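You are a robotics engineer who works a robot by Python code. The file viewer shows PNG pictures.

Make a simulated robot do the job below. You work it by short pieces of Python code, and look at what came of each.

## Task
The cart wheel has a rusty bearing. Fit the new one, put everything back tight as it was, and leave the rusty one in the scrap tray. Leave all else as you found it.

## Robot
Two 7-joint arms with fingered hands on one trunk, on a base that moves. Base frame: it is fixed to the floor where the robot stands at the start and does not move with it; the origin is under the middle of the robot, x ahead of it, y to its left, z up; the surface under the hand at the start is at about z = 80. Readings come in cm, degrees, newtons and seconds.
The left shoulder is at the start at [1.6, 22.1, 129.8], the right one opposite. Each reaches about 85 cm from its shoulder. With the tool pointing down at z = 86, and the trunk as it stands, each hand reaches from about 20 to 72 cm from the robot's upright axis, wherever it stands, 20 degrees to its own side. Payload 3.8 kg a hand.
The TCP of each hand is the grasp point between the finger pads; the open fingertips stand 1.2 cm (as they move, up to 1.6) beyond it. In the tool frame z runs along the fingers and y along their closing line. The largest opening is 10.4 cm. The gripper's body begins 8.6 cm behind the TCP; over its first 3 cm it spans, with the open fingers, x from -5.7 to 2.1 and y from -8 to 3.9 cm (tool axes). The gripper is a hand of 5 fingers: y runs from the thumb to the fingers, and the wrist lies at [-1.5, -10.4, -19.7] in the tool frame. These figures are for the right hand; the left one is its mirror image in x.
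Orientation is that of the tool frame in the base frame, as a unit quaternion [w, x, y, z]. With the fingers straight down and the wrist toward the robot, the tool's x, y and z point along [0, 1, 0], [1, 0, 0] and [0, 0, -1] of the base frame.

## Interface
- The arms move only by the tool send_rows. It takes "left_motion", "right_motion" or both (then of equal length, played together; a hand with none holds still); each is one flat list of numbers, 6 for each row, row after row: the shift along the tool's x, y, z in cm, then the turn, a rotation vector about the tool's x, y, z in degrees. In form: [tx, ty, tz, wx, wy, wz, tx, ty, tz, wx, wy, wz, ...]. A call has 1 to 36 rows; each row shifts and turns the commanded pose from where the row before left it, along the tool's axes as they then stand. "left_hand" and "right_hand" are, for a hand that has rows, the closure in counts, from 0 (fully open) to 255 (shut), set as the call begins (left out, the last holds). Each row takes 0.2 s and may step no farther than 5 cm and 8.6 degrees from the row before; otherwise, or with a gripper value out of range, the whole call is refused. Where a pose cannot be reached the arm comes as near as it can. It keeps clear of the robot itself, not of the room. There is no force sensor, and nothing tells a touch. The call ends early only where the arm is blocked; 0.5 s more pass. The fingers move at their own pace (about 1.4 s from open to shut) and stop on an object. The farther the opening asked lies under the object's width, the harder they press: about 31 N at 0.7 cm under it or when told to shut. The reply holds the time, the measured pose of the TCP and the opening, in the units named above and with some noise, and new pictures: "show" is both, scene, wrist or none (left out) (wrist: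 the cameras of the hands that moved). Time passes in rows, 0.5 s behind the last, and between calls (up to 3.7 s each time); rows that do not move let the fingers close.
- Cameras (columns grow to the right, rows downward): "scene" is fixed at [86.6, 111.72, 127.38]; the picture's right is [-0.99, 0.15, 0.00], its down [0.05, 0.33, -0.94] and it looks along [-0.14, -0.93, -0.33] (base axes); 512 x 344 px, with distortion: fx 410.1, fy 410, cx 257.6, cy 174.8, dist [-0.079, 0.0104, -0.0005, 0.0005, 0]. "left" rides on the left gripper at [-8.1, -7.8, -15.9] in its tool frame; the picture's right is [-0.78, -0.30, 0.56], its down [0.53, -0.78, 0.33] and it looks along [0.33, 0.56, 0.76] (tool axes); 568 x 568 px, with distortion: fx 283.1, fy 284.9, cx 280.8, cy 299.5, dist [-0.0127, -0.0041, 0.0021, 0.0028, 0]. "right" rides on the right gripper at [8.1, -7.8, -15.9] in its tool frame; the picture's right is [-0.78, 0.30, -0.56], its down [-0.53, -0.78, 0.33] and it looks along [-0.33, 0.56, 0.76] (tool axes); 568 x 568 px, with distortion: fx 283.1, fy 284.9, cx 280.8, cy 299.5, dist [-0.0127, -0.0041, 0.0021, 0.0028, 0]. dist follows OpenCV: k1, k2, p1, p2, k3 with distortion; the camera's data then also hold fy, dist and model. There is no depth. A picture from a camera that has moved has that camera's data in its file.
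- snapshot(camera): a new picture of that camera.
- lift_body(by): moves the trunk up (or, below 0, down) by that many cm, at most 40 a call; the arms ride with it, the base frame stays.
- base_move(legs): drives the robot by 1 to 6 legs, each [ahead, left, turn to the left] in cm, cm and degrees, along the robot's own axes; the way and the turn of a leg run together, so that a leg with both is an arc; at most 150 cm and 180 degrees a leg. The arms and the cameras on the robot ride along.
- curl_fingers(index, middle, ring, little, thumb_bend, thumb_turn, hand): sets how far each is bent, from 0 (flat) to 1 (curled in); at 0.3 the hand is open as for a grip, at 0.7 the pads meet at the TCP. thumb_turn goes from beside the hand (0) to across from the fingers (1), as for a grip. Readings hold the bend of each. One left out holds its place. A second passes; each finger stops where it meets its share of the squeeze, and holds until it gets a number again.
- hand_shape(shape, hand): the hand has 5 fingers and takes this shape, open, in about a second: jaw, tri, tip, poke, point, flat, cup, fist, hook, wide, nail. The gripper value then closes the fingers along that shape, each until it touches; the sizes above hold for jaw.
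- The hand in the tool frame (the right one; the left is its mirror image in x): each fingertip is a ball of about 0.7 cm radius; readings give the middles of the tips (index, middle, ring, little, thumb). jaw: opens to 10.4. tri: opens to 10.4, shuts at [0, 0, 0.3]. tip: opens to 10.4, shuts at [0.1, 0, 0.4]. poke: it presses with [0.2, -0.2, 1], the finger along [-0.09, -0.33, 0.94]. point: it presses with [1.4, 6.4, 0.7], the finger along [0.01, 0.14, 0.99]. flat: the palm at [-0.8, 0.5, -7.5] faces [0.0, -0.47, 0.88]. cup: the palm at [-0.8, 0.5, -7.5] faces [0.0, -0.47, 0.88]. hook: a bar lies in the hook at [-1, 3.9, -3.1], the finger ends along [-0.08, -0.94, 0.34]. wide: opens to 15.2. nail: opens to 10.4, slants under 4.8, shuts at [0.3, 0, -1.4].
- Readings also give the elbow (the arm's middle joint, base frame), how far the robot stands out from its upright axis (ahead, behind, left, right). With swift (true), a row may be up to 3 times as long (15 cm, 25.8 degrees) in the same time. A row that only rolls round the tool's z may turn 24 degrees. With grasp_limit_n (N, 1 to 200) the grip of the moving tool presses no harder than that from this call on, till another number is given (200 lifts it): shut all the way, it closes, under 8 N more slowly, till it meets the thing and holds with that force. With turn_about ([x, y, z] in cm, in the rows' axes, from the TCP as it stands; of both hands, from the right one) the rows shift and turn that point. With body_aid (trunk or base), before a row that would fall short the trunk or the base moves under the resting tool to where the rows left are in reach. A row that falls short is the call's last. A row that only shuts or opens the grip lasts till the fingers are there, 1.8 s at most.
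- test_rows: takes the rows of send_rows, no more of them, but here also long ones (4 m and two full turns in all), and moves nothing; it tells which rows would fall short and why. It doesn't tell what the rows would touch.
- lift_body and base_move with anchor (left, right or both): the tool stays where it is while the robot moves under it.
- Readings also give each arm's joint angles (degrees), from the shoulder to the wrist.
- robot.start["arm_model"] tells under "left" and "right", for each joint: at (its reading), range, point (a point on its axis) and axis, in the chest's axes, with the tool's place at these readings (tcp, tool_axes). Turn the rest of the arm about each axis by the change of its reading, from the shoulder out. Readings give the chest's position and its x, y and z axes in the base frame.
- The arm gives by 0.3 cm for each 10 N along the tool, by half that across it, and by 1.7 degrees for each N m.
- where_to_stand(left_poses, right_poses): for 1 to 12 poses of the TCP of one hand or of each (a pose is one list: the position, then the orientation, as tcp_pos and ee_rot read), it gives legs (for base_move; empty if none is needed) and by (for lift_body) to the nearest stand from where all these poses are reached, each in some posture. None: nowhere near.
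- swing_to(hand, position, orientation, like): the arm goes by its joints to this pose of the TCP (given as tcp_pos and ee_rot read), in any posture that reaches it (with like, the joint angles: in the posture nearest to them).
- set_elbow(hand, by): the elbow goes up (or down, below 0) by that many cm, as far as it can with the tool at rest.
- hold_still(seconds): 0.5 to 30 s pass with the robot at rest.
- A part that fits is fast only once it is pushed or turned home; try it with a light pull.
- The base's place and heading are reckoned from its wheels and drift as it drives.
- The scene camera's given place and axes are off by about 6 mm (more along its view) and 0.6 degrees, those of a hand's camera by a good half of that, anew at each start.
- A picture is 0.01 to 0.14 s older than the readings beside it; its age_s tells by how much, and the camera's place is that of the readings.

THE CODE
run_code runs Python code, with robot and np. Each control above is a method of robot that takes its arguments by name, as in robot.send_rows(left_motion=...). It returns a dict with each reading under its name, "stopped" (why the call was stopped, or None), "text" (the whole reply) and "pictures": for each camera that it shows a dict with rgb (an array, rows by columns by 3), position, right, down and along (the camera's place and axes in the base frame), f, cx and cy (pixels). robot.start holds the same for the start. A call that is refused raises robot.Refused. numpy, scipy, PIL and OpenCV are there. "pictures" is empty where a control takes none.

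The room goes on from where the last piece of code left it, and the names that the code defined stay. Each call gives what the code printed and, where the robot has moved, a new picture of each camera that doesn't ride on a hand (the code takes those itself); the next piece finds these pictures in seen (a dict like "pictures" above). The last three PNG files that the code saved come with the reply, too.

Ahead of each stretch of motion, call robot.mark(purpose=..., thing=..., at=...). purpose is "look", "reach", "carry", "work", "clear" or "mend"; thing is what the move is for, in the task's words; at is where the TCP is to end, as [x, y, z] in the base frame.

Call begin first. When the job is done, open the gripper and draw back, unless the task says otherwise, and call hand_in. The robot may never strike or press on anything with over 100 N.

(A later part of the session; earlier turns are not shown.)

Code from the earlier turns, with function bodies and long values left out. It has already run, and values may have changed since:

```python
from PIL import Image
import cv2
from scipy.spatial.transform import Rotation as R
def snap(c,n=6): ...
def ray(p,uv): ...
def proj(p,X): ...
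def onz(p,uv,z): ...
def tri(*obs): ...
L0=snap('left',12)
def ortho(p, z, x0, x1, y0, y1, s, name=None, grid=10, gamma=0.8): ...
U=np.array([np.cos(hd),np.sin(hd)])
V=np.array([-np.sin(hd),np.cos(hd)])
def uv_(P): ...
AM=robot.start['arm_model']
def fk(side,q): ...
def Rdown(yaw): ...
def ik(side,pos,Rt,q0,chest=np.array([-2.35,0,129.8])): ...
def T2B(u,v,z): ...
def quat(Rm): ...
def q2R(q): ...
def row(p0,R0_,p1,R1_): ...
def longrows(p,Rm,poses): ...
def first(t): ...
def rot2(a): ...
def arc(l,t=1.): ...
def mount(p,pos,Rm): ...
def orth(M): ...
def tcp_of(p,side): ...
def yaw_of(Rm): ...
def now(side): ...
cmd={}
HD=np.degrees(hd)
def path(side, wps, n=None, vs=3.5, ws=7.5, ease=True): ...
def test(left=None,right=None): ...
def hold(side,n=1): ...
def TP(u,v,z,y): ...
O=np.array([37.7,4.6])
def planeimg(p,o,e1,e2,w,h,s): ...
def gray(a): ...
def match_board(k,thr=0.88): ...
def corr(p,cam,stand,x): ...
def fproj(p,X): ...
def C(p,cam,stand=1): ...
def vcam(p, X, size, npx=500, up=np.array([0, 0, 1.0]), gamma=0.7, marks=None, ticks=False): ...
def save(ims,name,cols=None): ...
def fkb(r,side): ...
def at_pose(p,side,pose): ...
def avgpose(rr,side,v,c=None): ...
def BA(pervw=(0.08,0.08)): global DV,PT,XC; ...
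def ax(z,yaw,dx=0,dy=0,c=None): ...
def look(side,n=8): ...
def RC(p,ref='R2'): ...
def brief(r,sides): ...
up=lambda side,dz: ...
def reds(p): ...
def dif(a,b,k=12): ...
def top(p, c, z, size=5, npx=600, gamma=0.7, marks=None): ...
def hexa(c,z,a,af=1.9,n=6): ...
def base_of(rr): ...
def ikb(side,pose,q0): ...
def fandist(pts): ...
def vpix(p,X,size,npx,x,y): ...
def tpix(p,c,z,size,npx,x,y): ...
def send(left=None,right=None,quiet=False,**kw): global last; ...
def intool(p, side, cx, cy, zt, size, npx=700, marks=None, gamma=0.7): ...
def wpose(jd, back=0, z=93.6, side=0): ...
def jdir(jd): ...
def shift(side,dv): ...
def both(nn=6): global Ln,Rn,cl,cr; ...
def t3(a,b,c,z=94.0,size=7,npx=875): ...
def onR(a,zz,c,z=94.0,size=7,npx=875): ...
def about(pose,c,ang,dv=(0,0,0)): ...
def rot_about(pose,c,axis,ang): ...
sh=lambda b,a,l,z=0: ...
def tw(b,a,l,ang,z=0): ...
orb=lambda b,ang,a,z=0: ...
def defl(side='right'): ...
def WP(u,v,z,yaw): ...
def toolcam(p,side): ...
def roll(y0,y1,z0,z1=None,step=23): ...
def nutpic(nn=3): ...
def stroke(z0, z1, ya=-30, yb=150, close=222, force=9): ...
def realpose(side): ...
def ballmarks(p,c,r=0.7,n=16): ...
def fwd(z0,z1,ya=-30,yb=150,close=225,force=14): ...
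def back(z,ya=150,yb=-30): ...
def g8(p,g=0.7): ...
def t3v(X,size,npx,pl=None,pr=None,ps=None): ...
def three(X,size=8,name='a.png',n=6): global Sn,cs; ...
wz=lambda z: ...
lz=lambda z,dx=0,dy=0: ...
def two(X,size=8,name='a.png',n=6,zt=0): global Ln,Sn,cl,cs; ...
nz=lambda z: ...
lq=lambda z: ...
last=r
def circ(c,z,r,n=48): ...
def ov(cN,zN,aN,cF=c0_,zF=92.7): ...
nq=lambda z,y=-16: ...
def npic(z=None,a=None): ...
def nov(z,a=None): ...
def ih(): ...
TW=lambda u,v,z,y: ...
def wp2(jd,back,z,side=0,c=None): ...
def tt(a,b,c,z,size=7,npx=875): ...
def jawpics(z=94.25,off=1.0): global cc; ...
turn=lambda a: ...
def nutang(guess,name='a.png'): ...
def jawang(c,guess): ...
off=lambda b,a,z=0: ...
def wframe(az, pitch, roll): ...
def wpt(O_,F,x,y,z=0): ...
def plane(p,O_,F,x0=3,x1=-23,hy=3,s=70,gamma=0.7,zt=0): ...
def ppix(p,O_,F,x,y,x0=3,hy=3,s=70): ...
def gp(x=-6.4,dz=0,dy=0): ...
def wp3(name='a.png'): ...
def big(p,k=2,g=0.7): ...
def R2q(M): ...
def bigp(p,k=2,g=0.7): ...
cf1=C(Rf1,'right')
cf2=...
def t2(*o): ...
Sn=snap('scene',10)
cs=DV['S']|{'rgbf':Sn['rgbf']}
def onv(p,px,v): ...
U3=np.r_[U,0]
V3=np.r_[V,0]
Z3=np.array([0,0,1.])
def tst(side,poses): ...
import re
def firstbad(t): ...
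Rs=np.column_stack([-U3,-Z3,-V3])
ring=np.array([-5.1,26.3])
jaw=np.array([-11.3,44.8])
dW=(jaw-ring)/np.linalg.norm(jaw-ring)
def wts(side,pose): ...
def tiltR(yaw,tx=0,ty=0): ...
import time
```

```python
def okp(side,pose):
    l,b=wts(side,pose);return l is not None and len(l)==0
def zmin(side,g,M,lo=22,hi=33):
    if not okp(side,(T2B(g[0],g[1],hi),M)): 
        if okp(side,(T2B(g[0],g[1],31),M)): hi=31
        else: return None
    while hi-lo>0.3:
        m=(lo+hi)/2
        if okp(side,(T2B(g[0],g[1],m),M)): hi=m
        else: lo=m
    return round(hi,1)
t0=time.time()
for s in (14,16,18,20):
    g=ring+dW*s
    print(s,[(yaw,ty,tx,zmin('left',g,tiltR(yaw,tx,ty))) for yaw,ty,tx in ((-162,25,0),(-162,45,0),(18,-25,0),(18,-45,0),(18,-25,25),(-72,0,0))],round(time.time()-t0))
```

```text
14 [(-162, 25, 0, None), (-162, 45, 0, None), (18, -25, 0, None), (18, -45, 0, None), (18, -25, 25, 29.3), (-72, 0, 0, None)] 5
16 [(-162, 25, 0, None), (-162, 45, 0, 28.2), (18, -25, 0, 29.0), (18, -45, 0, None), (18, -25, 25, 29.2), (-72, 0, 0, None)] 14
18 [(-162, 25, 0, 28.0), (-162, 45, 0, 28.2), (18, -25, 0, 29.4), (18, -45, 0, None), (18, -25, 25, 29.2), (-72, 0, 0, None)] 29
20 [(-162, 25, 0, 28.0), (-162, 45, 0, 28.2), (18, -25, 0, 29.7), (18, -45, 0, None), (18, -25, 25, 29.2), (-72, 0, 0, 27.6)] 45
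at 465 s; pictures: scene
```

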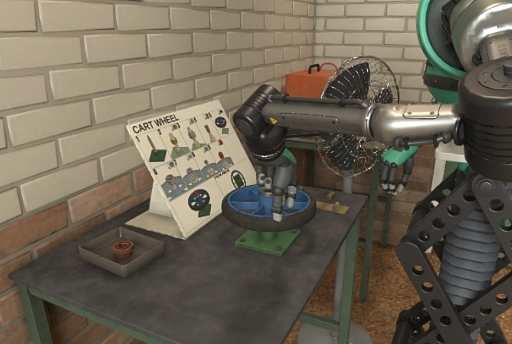

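```python
rng=np.random.default_rng(0)
def allik(side,pose,n=30):
    out=[];lo,hi=np.array(AM[side]['range']).T
    c,A=base_of(last)
    for i in range(n):
        q0=lo+(hi-lo)*rng.random(7);q,pts=ikb(side,pose,q0);p,Rm,_=fk(side,q)
        e=np.linalg.norm(A@p+c-pose[0]);ea=np.degrees(R.from_matrix(orth(A@Rm)@pose[1].T).magnitude())
        if e<0.3 and ea<1: out.append((q.round(0),uv_(pts[3])[0].round(0)))
    return out
print(AM['left']['range'])
g=ring+dW*17
for yaw,ty in ((-162,30),(18,-25)):
    print(yaw,ty)
    for q,e in allik('left',(T2B(g[0],g[1],27+34),tiltR(yaw,0,ty)),24): print('  ',q,e)
```

```text
[[-66.0, 170.0], [-23.0, 147.0], [-147.0, 147.0], [2.0, 144.0], [-164.0, 164.0], [-115.0, 115.0], [-172.0, 172.0]]
-162 30
   [  51.   33. -145.   67.    0.   35.  -32.] [ -4.  59. 111.]
   [  -9.   31.  -31.   67. -104.   71.    1.] [-24.  60. 104.]
   [ 51. -12. 145.  67.  96.  66. -67.] [ -2.  40. 109.]
   [ 42. -21. 124.  67. 114.  77. -64.] [ -6.  37. 107.]
   [ 26.  45. -97.  67. -55.  45.  -4.] [-13.  64. 109.]
   [ -11.   27.  -23.   67. -111.   76.    0.] [-25.  58. 103.]
   [ 51. -12. 145.  67.  96.  66. -67.] [ -2.  40. 109.]
   [  46.   38. -133.   67.  -17.   36.  -22.] [ -6.  61. 111.]
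   [ 41. -21. 123.  67. 115.  78. -63.] [ -6.  37. 107.]
   [ 51. -12. 145.  67.  96.  66. -67.] [ -2.  40. 109.]
   [ 51. -12. 145.  67. -84. -66. 113.] [ -2.  40. 109.]
18 -25
   [168. 136. 108.  80. -73. -42. 167.] [-26.  64. 107.]
   [156. 141. 128.  80.  97.  33. -16.] [-31.  63. 107.]
   [-42.   9.  -5.  80. -10.   8.  50.] [-40.  51. 106.]
   [ -42.   12.   -9.   80. -162.   -8. -154.] [-40.  52. 107.]
   [-42.   3.   1.  80. -44.  10.  78.] [-41.  48. 106.]
   [ -42.   12.   -9.   80. -162.   -8. -154.] [-40.  52. 107.]
   [-10.  45. -75.  80. -72. -44. 167.] [-25.  64. 107.]
   [  11.   45. -105.   80.  121.   56.   -6.] [-19.  64. 107.]
   [ -42.   12.   -9.   80. -162.   -8. -154.] [-40.  52. 107.]
   [150. 145. 138.  80.  90.  28. -17.] [-33.  61. 107.]
   [152. 143. 135.  80.  93.  30. -17.] [-32.  62. 107.]
   [  34.   31. -145.   80.  -39.  -71. -170.] [-10.  59. 106.]
   [  23.   40. -125.   80.  130.   63.    1.] [-15.  62. 107.]
   [  27.   38. -131.   80.  133.   66.    3.] [-13.  61. 107.]
   [-17.  43. -64.  80. 103.  39. -15.] [-28.  64. 107.]
   [ -7.  45. -79.  80. -70. -45. 168.] [-25.  64. 107.]
at 465 s; pictures: none, as the robot has not moved
```

```python
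for wps in ([TP(-1,62,94,-20),TP(-12,72,90,50),TP(-28,76,86,120)],[TP(0,62,94,-20),TP(-10,70,88,50),TP(-24,74,82,125)]):
    ps=path('left',wps,vs=4,ws=8.4)
    print(len(ps),tst('left',ps))
    q=np.array(last['left_joint angles']);o=[]
    for p_ in ps:
        q,pts=ikb('left',p_,q);o.append(np.r_[q,uv_(pts[3])[0]].round(0))
    print(np.array(o)[::4]);print(o[-1])
```

```text
26 every row is in reach
[[-40.  64.  27. 121.  98. -67. -64. -27.  73. 119.]
 [-54.  42.  43. 130.  82. -62. -46. -37.  68. 116.]
 [-61.  23.  47. 136.  65. -55. -25. -44.  60. 115.]
 [-59.   4.  48. 139.  45. -54.  -4. -47.  51. 113.]
 [-50. -12.  52. 138.  23. -58.  16. -45.  43. 110.]
 [-43. -21.  57. 136.   4. -64.  39. -42.  38. 108.]
 [-43. -21.  59. 131.  -5. -74.  67. -42.  38. 108.]]
[-43. -21.  60. 131.  -6. -75.  69. -42.  38. 108.]
26 every row is in reach
[[-40.  64.  27. 121.  98. -67. -64. -27.  73. 119.]
 [-54.  43.  43. 130.  82. -62. -45. -37.  68. 116.]
 [-59.  24.  46. 136.  63. -55. -22. -43.  61. 115.]
 [-56.   4.  45. 138.  37. -54.   1. -46.  51. 112.]
 [-46. -15.  46. 137.  12. -57.  20. -43.  41. 109.]
 [-41. -21.  48. 133.  -8. -64.  50. -41.  38. 107.]
 [-36. -21.  53. 126. -17. -76.  75. -39.  38. 106.]]
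[-35. -21.  54. 125. -18. -78.  77. -38.  38. 106.]
at 465 s; pictures: scene
```

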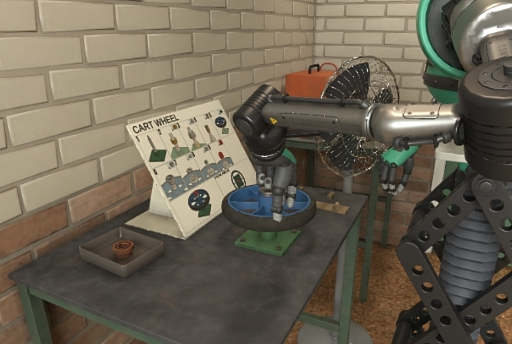

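```python
ps=path('left',[TP(0,62,94,-20),TP(-10,70,88,50),TP(-24,74,82,125)],vs=4,ws=8.4)
robot.mark(purpose='look',thing='cap',at=[float(x) for x in ps[-1][0]])
send(left=ps[:13],quiet=True)
Lf3=look('left',8)
send(left=ps[13:])
Lf4=look('left',8)
Image.fromarray(bigp(Lf3)).save('a.png');Image.fromarray(bigp(Lf4)).save('b.png')
print(reds(Lf3),reds(Lf4))
```

```text
left t 471.3 cmd [59.57 79.26 82.  ] yaw 125.0 w 5.34 q [-55.5, -2.4, 38.6, 126.3, -5.9, -83.0, 101.7] stop None
   read [-0.2   0.    0.22] [-0.23 -0.23 -0.13] fk [-0.17 -0.04  0.28] [-0.17 -0.2   0.  ] cam [-0.3  -0.16  0.16] [-0.26 -0.07 -0.16] chest [28.07, 40.0, 129.55]
   tips [[-0.87, 3.27, 0.38], [0.89, 3.35, 0.42], [2.51, -0.71, -5.52], [3.54, -0.72, -6.16], [0.0, -3.52, 0.29]]
[(array([383.4,  32. ]), np.int32(7))] [(array([166.2, 137.6]), np.int32(5)), (array([  3.5, 150.7]), np.int32(33)), (array([301.1, 363.9]), np.int32(73))]
at 471 s; pictures: scene, a.png, b.png
```

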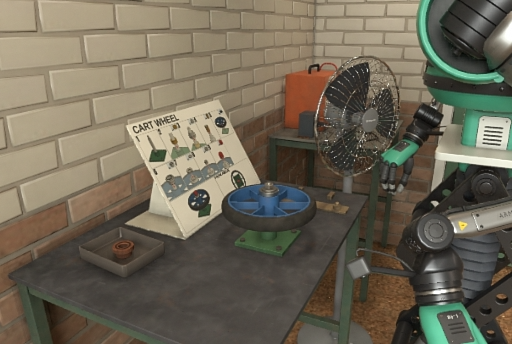

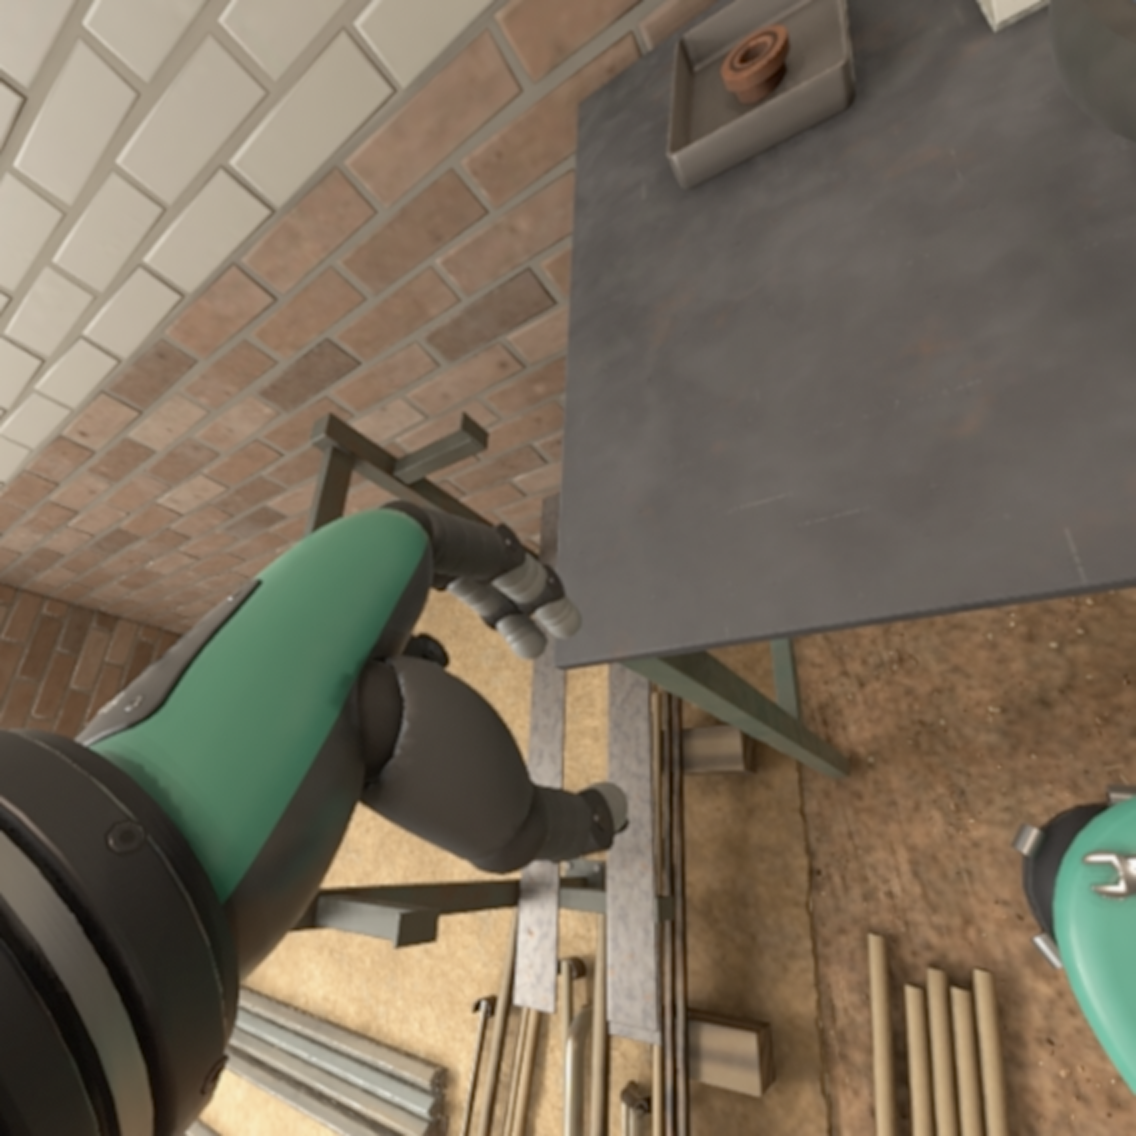

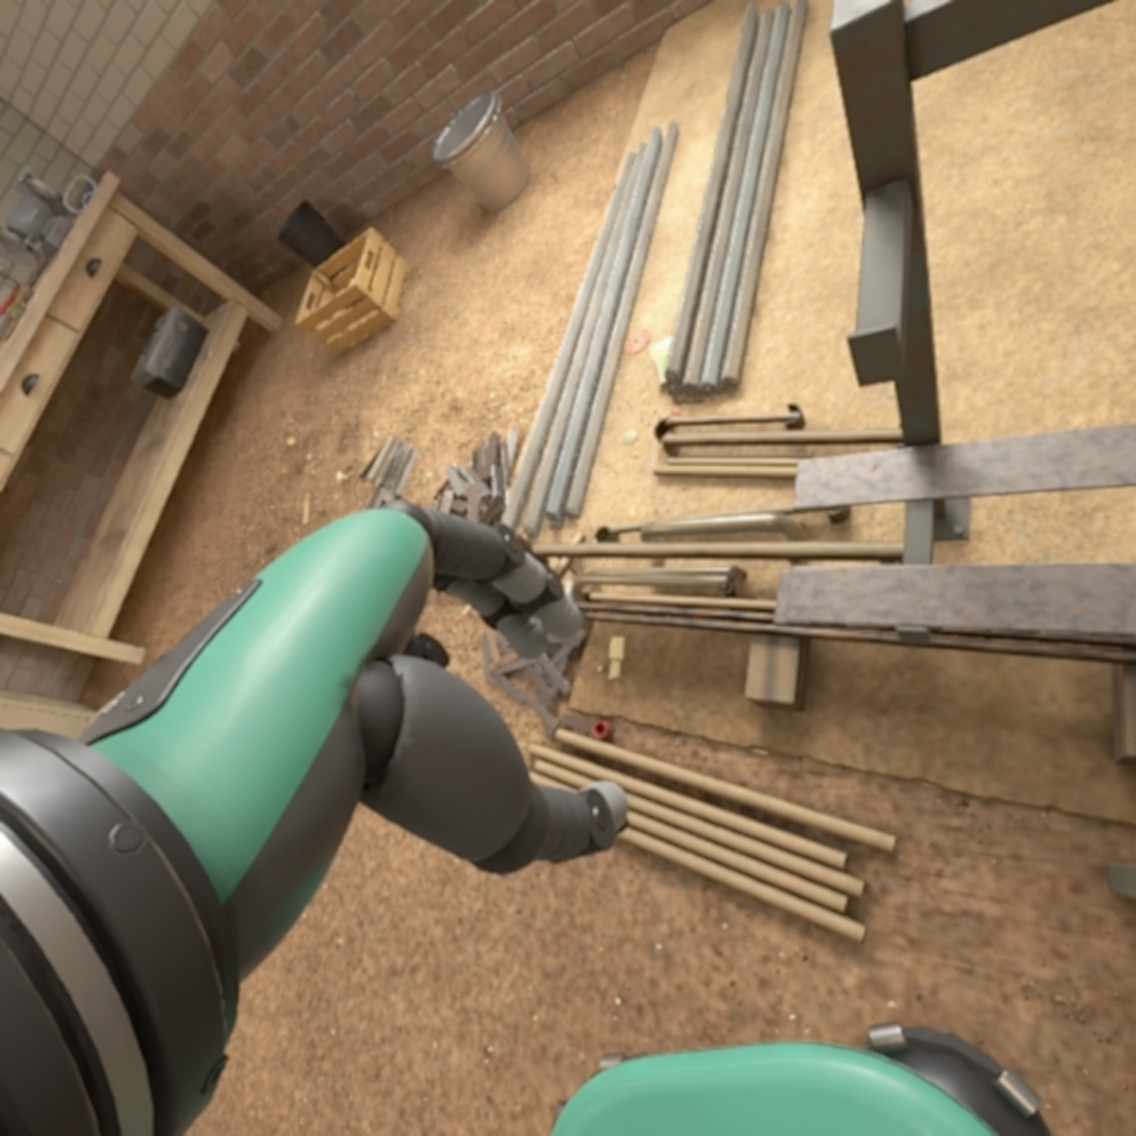

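```python
cf3=C(Lf3,'left');cf4=C(Lf4,'left')
capB=onz(cf4,(301.1,363.9),1.5);print('cap',capB,uv_(capB))
def floor(p,c=(-50,40),size=240,npx=960,z=0):
    o=top(p,T2B(c[0],c[1],0),z,size,npx)
    g=(npx/2-np.arange(npx))*size/npx;uu,vv=np.meshgrid(g+c[0],g+c[1],indexing='ij')
    P_=np.zeros((npx,npx,3));P_[...,:2]=np.array(O[:2])+uu[...,None]*U+vv[...,None]*V;P_[...,2]=z
    d=P_-p['position'];cz=d@p['along']/np.linalg.norm(d,axis=2);o[cz<0.5]=0
    for i in range(-200,200,20):
        k=int(npx/2-(i-c[0])*npx/size);cv2.putText(o,str(i),(12,k+4),0,0.45,(0,255,255),1)
        k=int(npx/2-(i-c[1])*npx/size);cv2.putText(o,str(i),(k-10,24),0,0.45,(0,255,255),1)
    for i in range(-200,200,20):
        for j in range(-200,200,20): cv2.circle(o,(int(npx/2-(j-c[1])*npx/size),int(npx/2-(i-c[0])*npx/size)),1,(0,255,255),-1)
    return o
L0f=dict(L0);L0f['rgbf']=L0.get('rgbf',L0['rgb'].astype(float))
save([floor(cf4),floor(L0f)],'a.png')
save([vcam(cf4,capB,16,700,up=np.r_[U,0],ticks=True),vcam(L0f,capB,16,700,up=np.r_[U,0],ticks=True)],'b.png')
jw=T2B(-11.3,44.8,26)
save([vcam(cf2,jw,12,700,up=U3,ticks=True),vcam(cf3,jw,12,700,up=U3,ticks=True)],'c.png')
```

```text
cap [ 23.28058941 110.21193446   1.5       ] [[-71.42692665  79.12012546   1.5       ]]
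code31:7: RuntimeWarning: overflow encountered in cast
  uv=fproj(p,P_.reshape(-1,3)).reshape(npx,npx,2).astype(np.float32)
at 471 s; pictures: a.png, b.png, c.png
```

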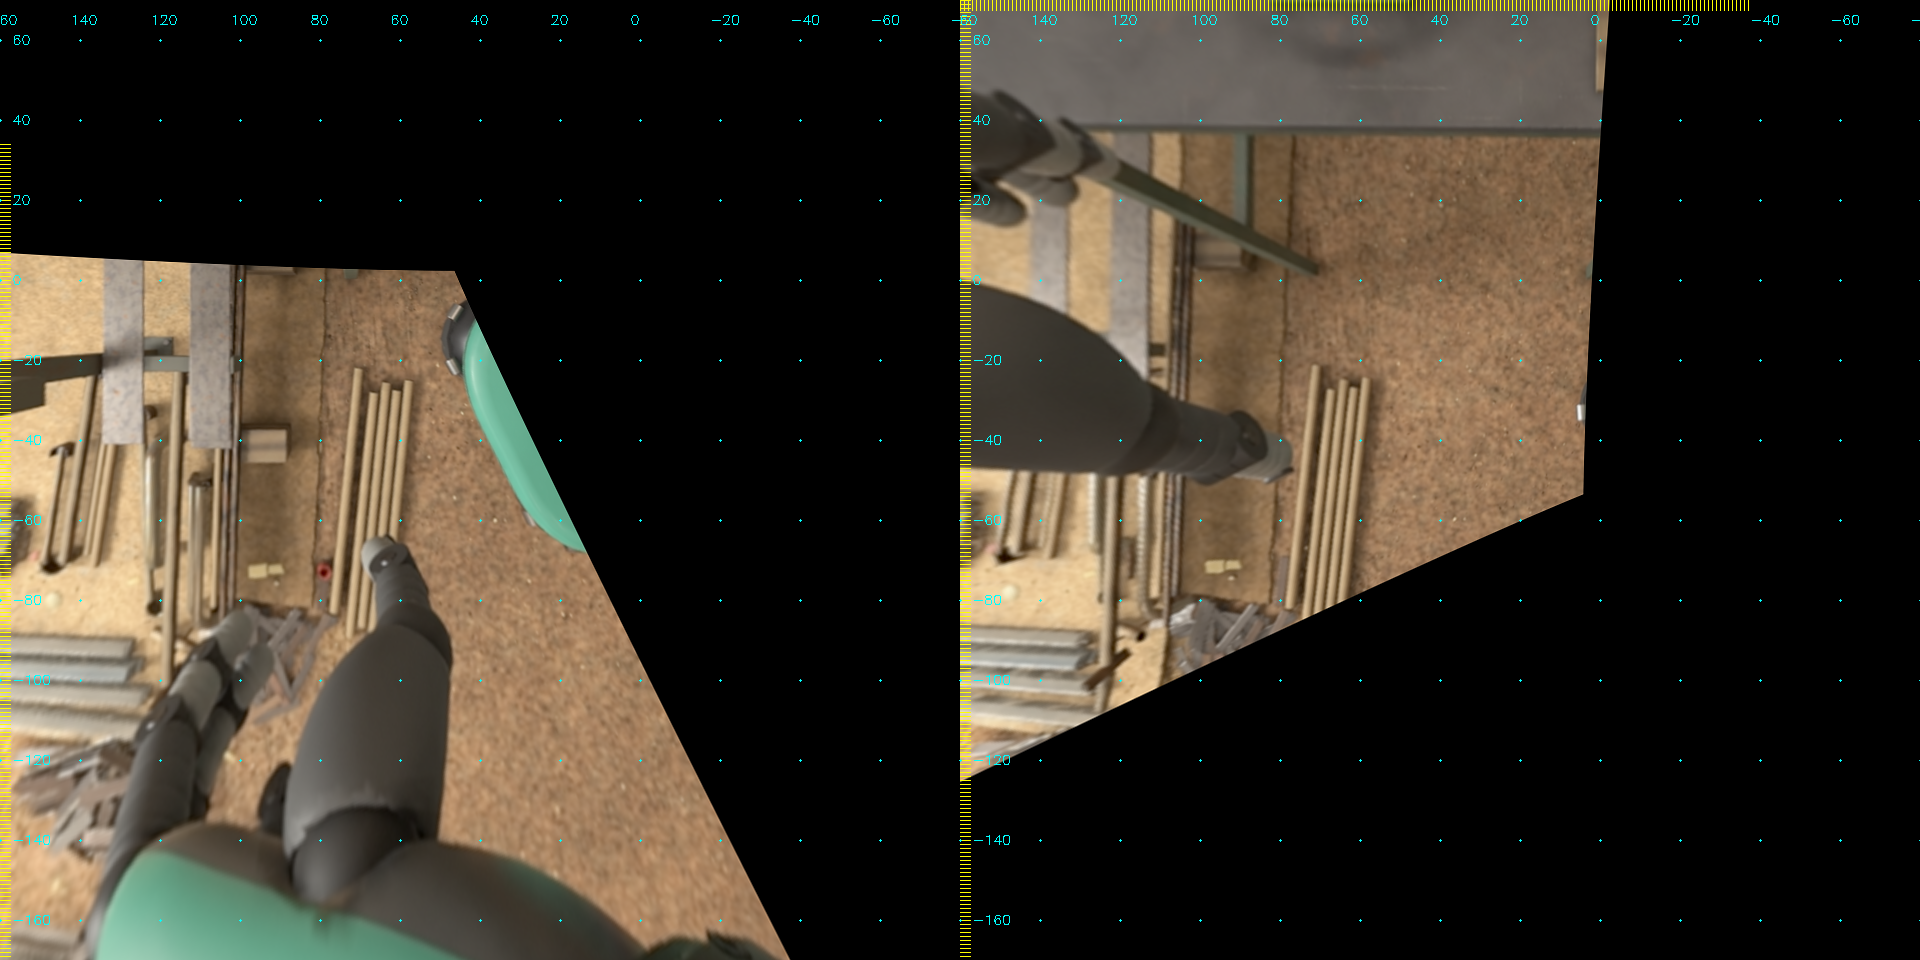

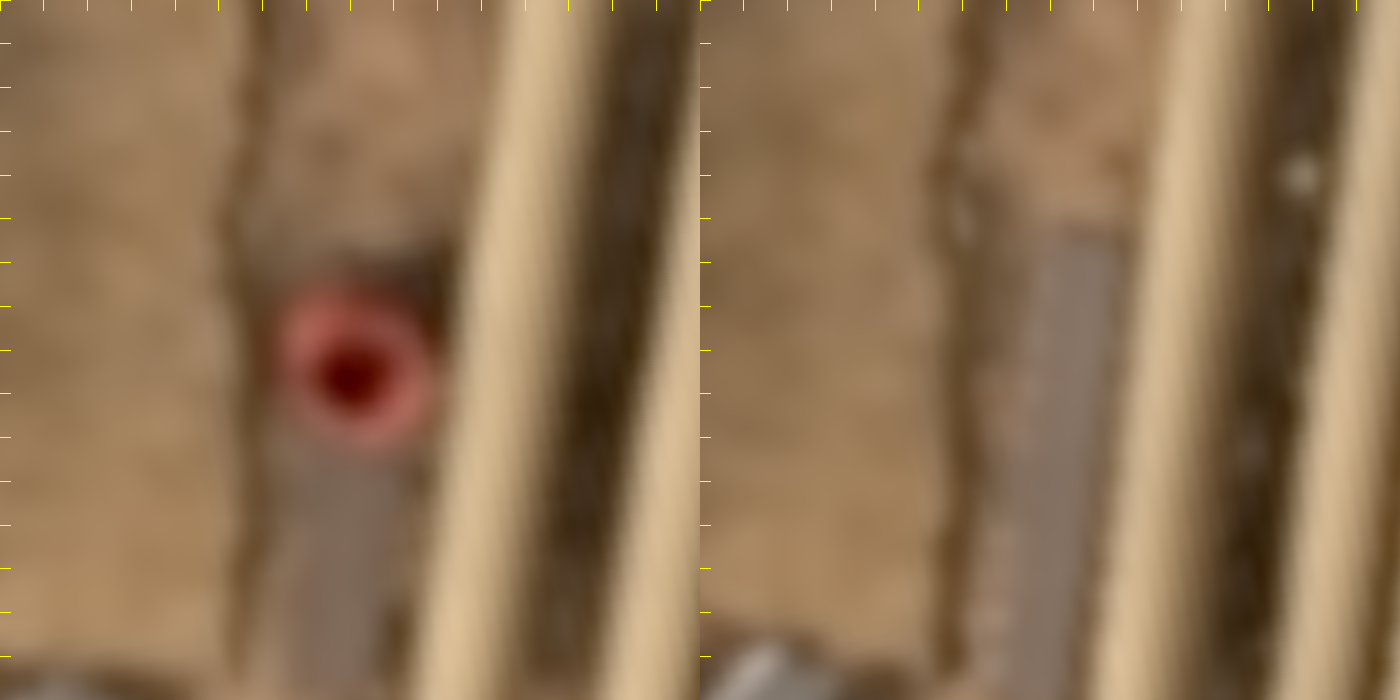

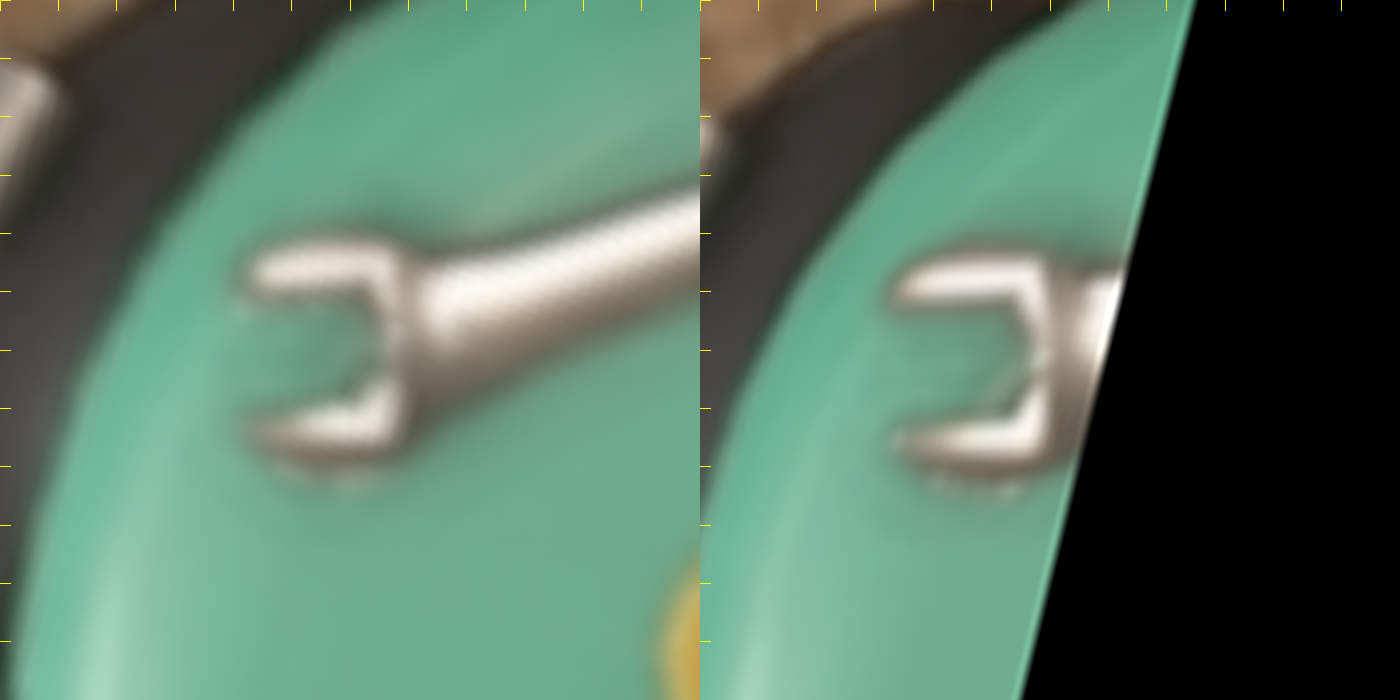

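```python
print(XC)
from scipy.optimize import minimize
for side in ('left','right'):
    lo,hi=np.array(AM[side]['range']).T;best=0
    for i in range(6):
        q0=lo+(hi-lo)*rng.random(7)
        r_=minimize(lambda q:-np.linalg.norm(fk(side,q)[0]-np.array(fk(side,q)[2][1])),q0,bounds=list(zip(lo+2,hi-2)))
        if -r_.fun>best: best=-r_.fun;qb=r_.x
    print(side,best,qb.round(0))
```

```text
[ 0.1584829  -0.04813494 -0.13343231 -0.0844641  -0.16718783 -0.32172784
 -0.1706718   0.0985218  -0.50533924 -0.08873109  0.01881988  0.08647679
 -0.42493499  0.58303156 -0.25725325 -0.11099803  0.16894916  0.34581229
  0.25891893  0.16615779  0.24865774]
left 84.64796394644708 [147.  35. -76.  11.  61.   6. -50.]
right 84.65354352342739 [ 97. 132.  95.  11.  61.   6. -50.]
at 471 s; pictures: none, as the robot has not moved
```

```python
def vpix(p,X,size,npx,xy,up=U3):
    a=np.array(X,float)-p['position'];a/=np.linalg.norm(a);r_=np.cross(a,up);r_/=np.linalg.norm(r_);dn=np.cross(a,r_)
    P_=np.array(X)+(xy[0]-npx/2)*size/npx*r_+(xy[1]-npx/2)*size/npx*dn
    return fproj(p,P_)[0]
print(uv_(cf2['position']),uv_(cf3['position']),uv_(cf4['position']),uv_(cf1['position']))
for a,b in (((243,295),(888-700,300)),((243,432),(892-700,440)),((378,350),(1028-700,352))):
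    print(t2((cf2,vpix(cf2,jw,12,700,a)),(cf3,vpix(cf3,jw,12,700,b))))
rg=T2B(-5.1,26.3,26.5)
save([top(cf2,rg,26.5,8,600),top(cf1,rg,26.5,8,600),top(cf2,T2B(-14,44,0),25,24,600),top(cf3,T2B(-14,44,0),25,24,600)],'a.png',2)
```

```text
[[ -3.62366093  59.24479359 112.07342516]] [[ -9.89197067  56.52392524 106.49614412]] [[-12.85166555  72.16581742  98.10276481]] [[-20.61050433   3.96152965 101.35527682]]
(array([-10.2,  47.6,  29.9]), [[1.8, 1.4], [2.4, -1.1]])
(array([-12.5,  47.5,  29.2]), [[1.8, 1.4], [2.3, -1.0]])
(array([-11.1,  45.4,  30.2]), [[1.6, 1.3], [2.3, -0.9]])
at 471 s; pictures: a.png
```

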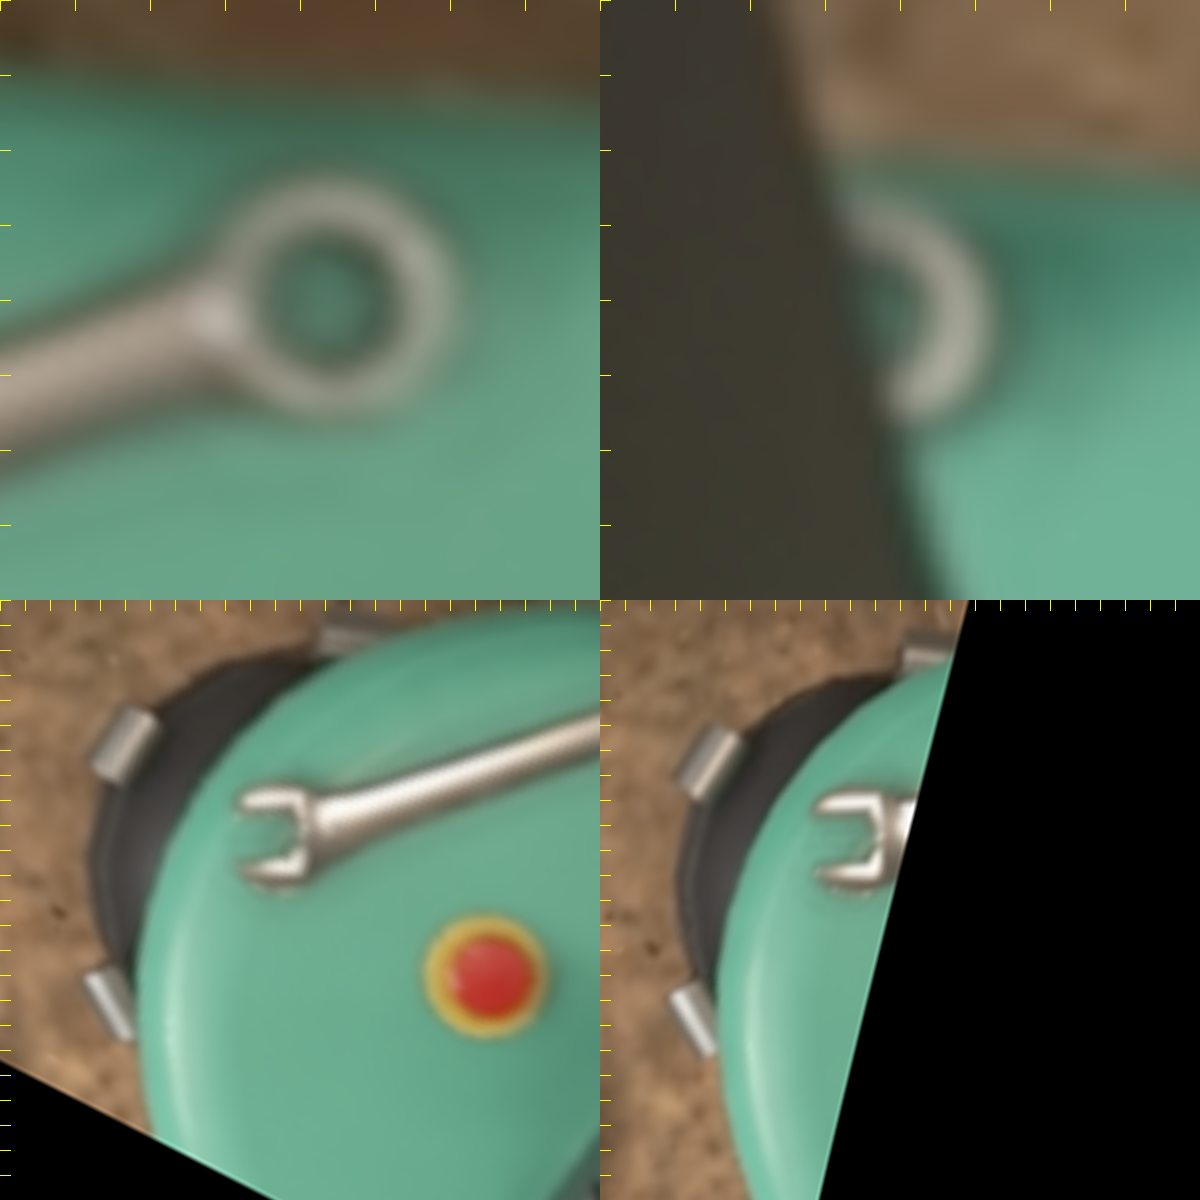

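```python
def zmin(side,g,M,lo=25,hi=31,tol=0.12):
    if not okp(side,(T2B(g[0],g[1],hi),M)): return None
    while hi-lo>tol:
        m=(lo+hi)/2
        if okp(side,(T2B(g[0],g[1],m),M)): hi=m
        else: lo=m
    return round(hi,2)
t0=time.time()
g=ring+dW*20
for yaw in (-162,-72,18,108):
    print(yaw,[(ty,tx,zmin('left',g,tiltR(yaw,tx,ty))) for ty,tx in ((0,0),(12,0),(-12,0),(0,15),(0,-15))],round(time.time()-t0))
```

```text
-162 [(0, 0, None), (12, 0, 27.81), (-12, 0, None), (0, 15, None), (0, -15, 28.56)] 6
-72 [(0, 0, 27.53), (12, 0, 27.81), (-12, 0, 27.81), (0, 15, None), (0, -15, 30.81)] 15
18 [(0, 0, None), (12, 0, None), (-12, 0, 27.81), (0, 15, 28.38), (0, -15, None)] 23
108 [(0, 0, None), (12, 0, None), (-12, 0, None), (0, 15, None), (0, -15, None)] 25
at 471 s; pictures: scene
```

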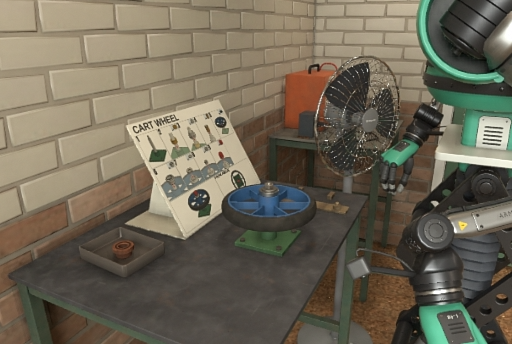

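```python
def bpose(r=None):
    r=r or last;x,y,h=r['robot x, y, heading'];return np.array([x,y,0.]),R.from_euler('z',h,degrees=True).as_matrix()
def rebase(r,old,dz=0):
    # carry the commanded poses along with the base / trunk
    global last
    p0,R0_=old;p1,R1_=bpose(r)
    for s in cmd: cmd[s]=(p1+R1_@R0_.T@(cmd[s][0]-p0)+[0,0,dz],R1_@R0_.T@cmd[s][1])
    last=r
old=bpose()
B0=old
wr_ring=old[1].T@(T2B(*ring,26.5)-old[0]);wr_jaw=old[1].T@(T2B(*jaw,26.5)-old[0]);print('robot frame',wr_ring,wr_jaw)
robot.mark(purpose='mend',thing='wrench',at=[float(x) for x in cmd['left'][0]+old[1]@[-25,0,0]])
r=robot.base_move(legs=[[-25,0,0]])
print(r['text'])
rebase(r,old)
print(defl('left'),defl('right'))
Rf5=look('right',8);Lf5=look('left',8)
Image.fromarray(bigp(Rf5)).save('a.png');Image.fromarray(bigp(Lf5)).save('b.png')
```

```text
robot frame [20.28498428  3.15735555 26.5       ] [13.34754087 21.39363475 26.5       ]
time_s: 473.2
left_tcp_pos: [39.21, 94.36, 82.19]
left_ee_rot: [-0.001, -0.006, 1.0, -0.001]
left_grip_width: 5.34
left_shape: tri
left_bend: [0.5, 0.5, 0.95, 0.96, 0.49, 1.0]
left_fingertips: [[-0.87, 3.27, 0.38], [0.89, 3.35, 0.42], [2.51, -0.71, -5.52], [3.54, -0.72, -6.16], [0.0, -3.52, 0.29]]
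left_joint angles: [-55.5, -2.3, 38.5, 126.4, -5.9, -83.0, 101.6]
left_elbow: [6.24, 84.95, 111.56]
right_tcp_pos: [13.3, 28.87, 85.26]
right_ee_rot: [-0.001, 0.599, 0.801, 0.0]
right_grip_width: 1.34
right_shape: tri
right_bend: [0.65, 0.65, 0.95, 0.96, 0.65, 1.0]
right_fingertips: [[0.91, 1.3, 0.38], [-0.91, 1.3, 0.33], [-2.49, -0.7, -5.44], [-3.71, -0.76, -6.18], [0.06, -1.45, 0.3]]
right_joint angles: [60.3, 86.9, -125.1, 139.6, -2.9, -23.4, 47.0]
right_elbow: [-17.57, 10.43, 125.8]
trunk travel left (down, up): [-36.6, 9.1]
robot x, y, heading: [9.65, 53.76, -36.8]
stands out: [29.0, 36.8, 55.7, 57.9]
chest position: [8.09, 54.97, 129.6]
chest axes: [[0.7995, -0.6001, -0.0258], [0.6003, 0.7998, 0.0], [0.0206, -0.0155, 0.9997]]
(array([ 0.04,  0.17, -0.22]), array([ 0.1 , -0.04, -0.21])) (array([-0.17,  0.75, -0.29]), array([ 0.1 ,  0.04, -0.94]))
at 473 s; pictures: scene, a.png, b.png
```

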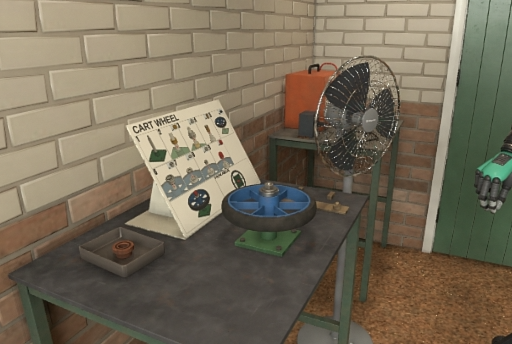

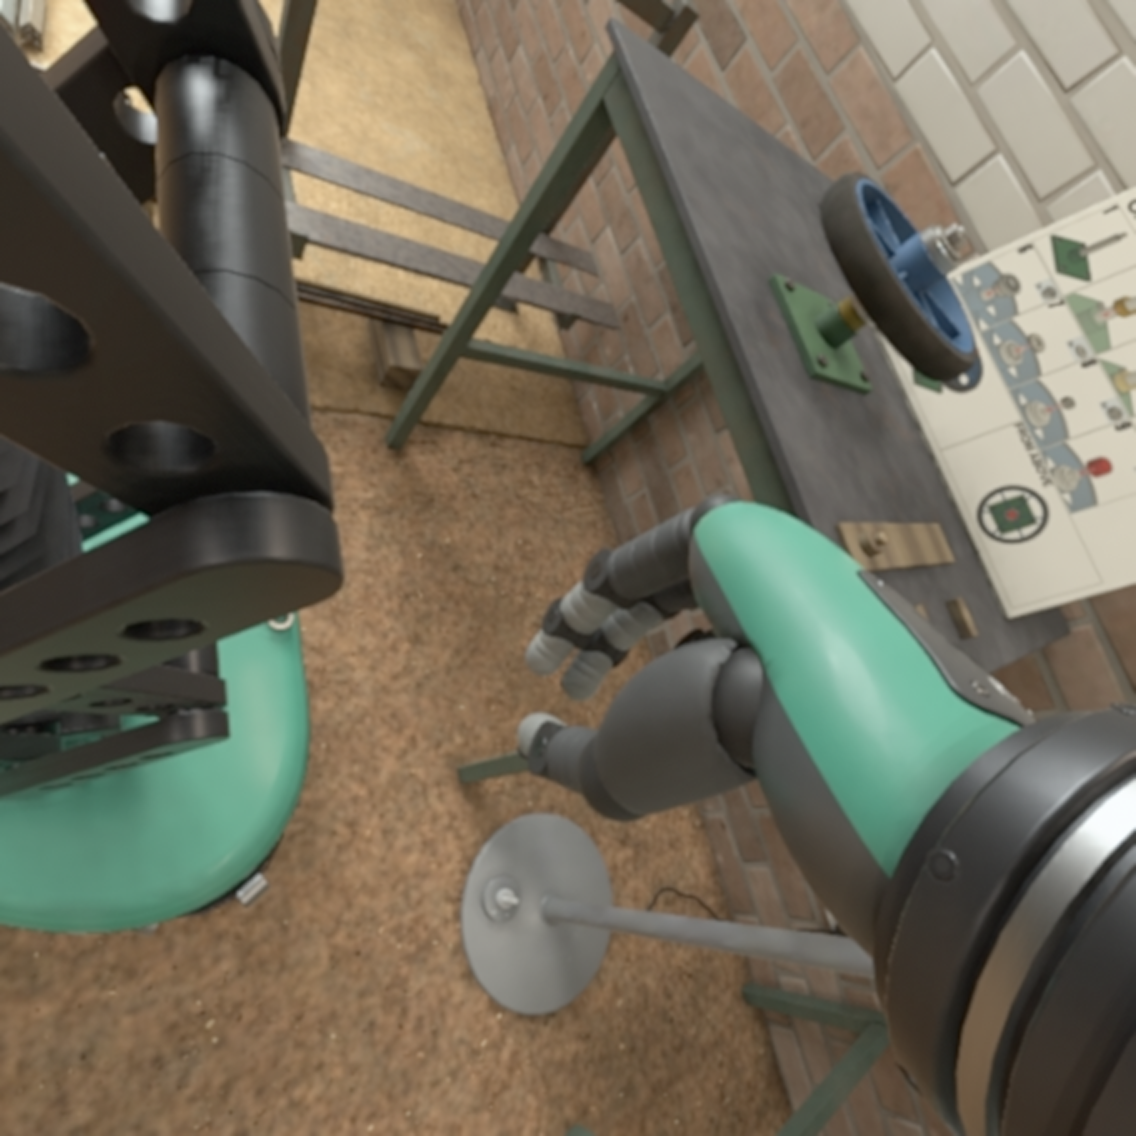

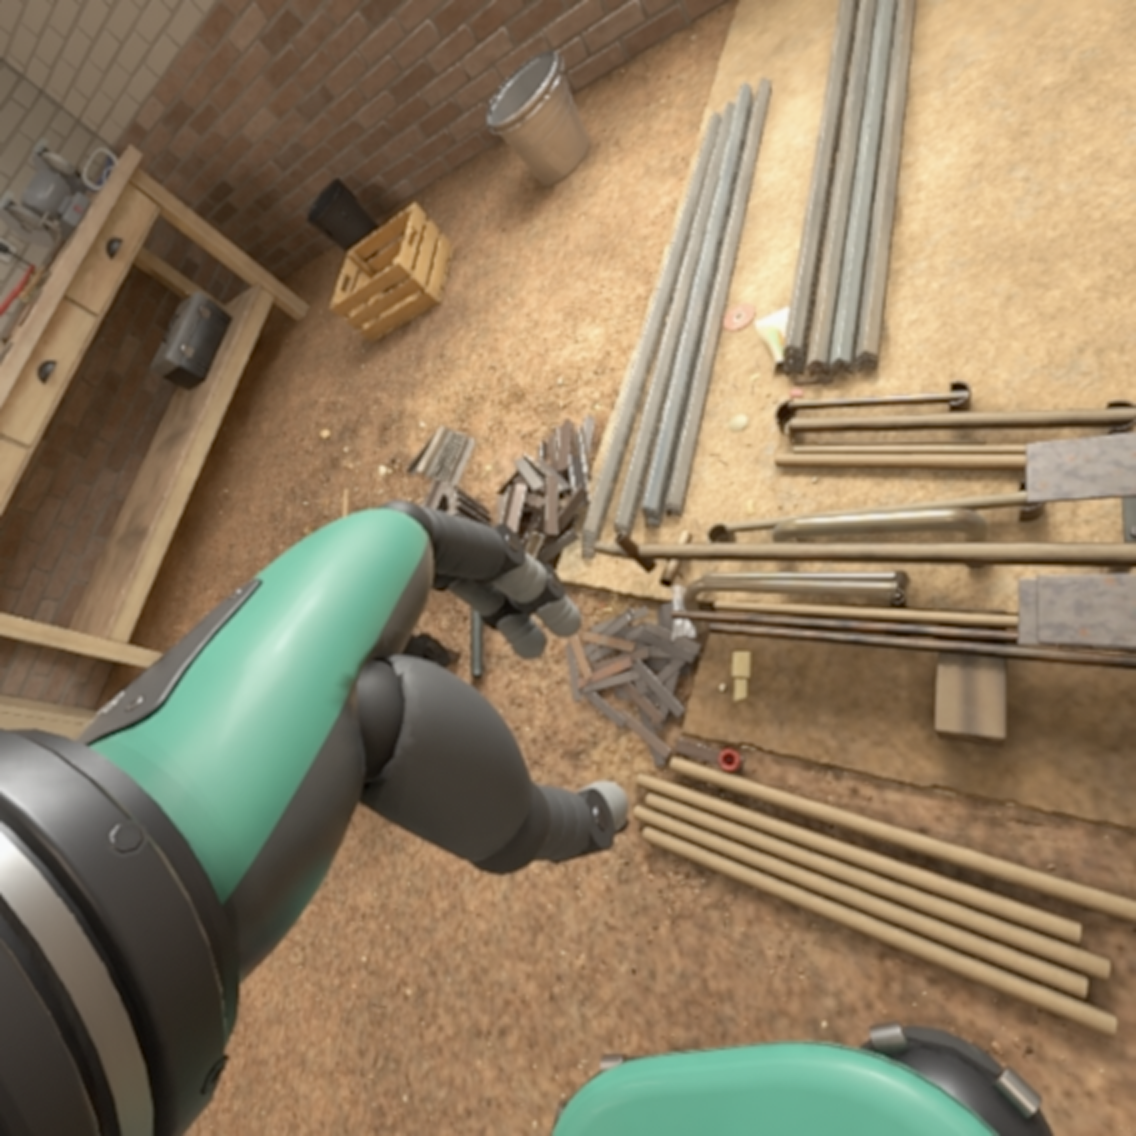

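```python
robot.mark(purpose='mend',thing='wrench',at=[float(x) for x in cmd['left'][0]+[0,0,-32]])
old=bpose();z0=last['chest position'][2]
r=robot.lift_body(by=-32)
print(r['text']);last=r
for s in cmd: cmd[s]=(cmd[s][0]+[0,0,r['chest position'][2]-z0],cmd[s][1])
print(defl('left'),defl('right'))
Rf6=look('right',8);Lf6=look('left',8)
Image.fromarray(bigp(Rf6)).save('a.png');Image.fromarray(bigp(Lf6)).save('b.png')
```

```text
time_s: 476.1
left_tcp_pos: [38.93, 94.59, 63.36]
left_ee_rot: [-0.001, -0.007, 1.0, -0.001]
left_grip_width: 5.34
left_shape: tri
left_bend: [0.5, 0.5, 0.95, 0.96, 0.49, 1.0]
left_fingertips: [[-0.87, 3.27, 0.38], [0.89, 3.35, 0.42], [2.51, -0.71, -5.52], [3.54, -0.72, -6.16], [0.0, -3.52, 0.29]]
left_joint angles: [-55.3, -4.5, 40.5, 128.4, -0.9, -76.1, 102.8]
left_elbow: [7.49, 82.62, 95.96]
right_tcp_pos: [12.67, 29.21, 65.72]
right_ee_rot: [-0.017, 0.599, 0.8, -0.001]
right_grip_width: 1.34
right_shape: tri
right_bend: [0.65, 0.65, 0.95, 0.96, 0.65, 1.0]
right_fingertips: [[0.91, 1.3, 0.38], [-0.91, 1.3, 0.33], [-2.49, -0.7, -5.44], [-3.71, -0.76, -6.18], [0.06, -1.45, 0.3]]
right_joint angles: [62.3, 91.3, -126.3, 143.7, -15.7, -24.3, 53.0]
right_elbow: [-15.71, 8.6, 107.19]
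right hand out of reach, approached as far as the arm can: row 1 (row 1: the arm would meet the robot's body; short by 13.2 cm and 0.0 degrees)
trunk travel left (down, up): [-17.7, 27.9]
robot x, y, heading: [9.64, 53.76, -36.8]
stands out: [29.0, 36.8, 55.6, 58.0]
chest position: [11.97, 52.17, 110.27]
chest axes: [[0.7835, -0.5882, -0.2005], [0.6004, 0.7997, 0.0], [0.1604, -0.1203, 0.9797]]
(array([ 0.22,  0.36, -0.74]), array([ 0.11,  0.01, -0.23])) (array([ 0.42,  0.29, -0.01]), array([ 1.23,  1.56, -0.93]))
at 476 s; pictures: scene, a.png, b.png
```

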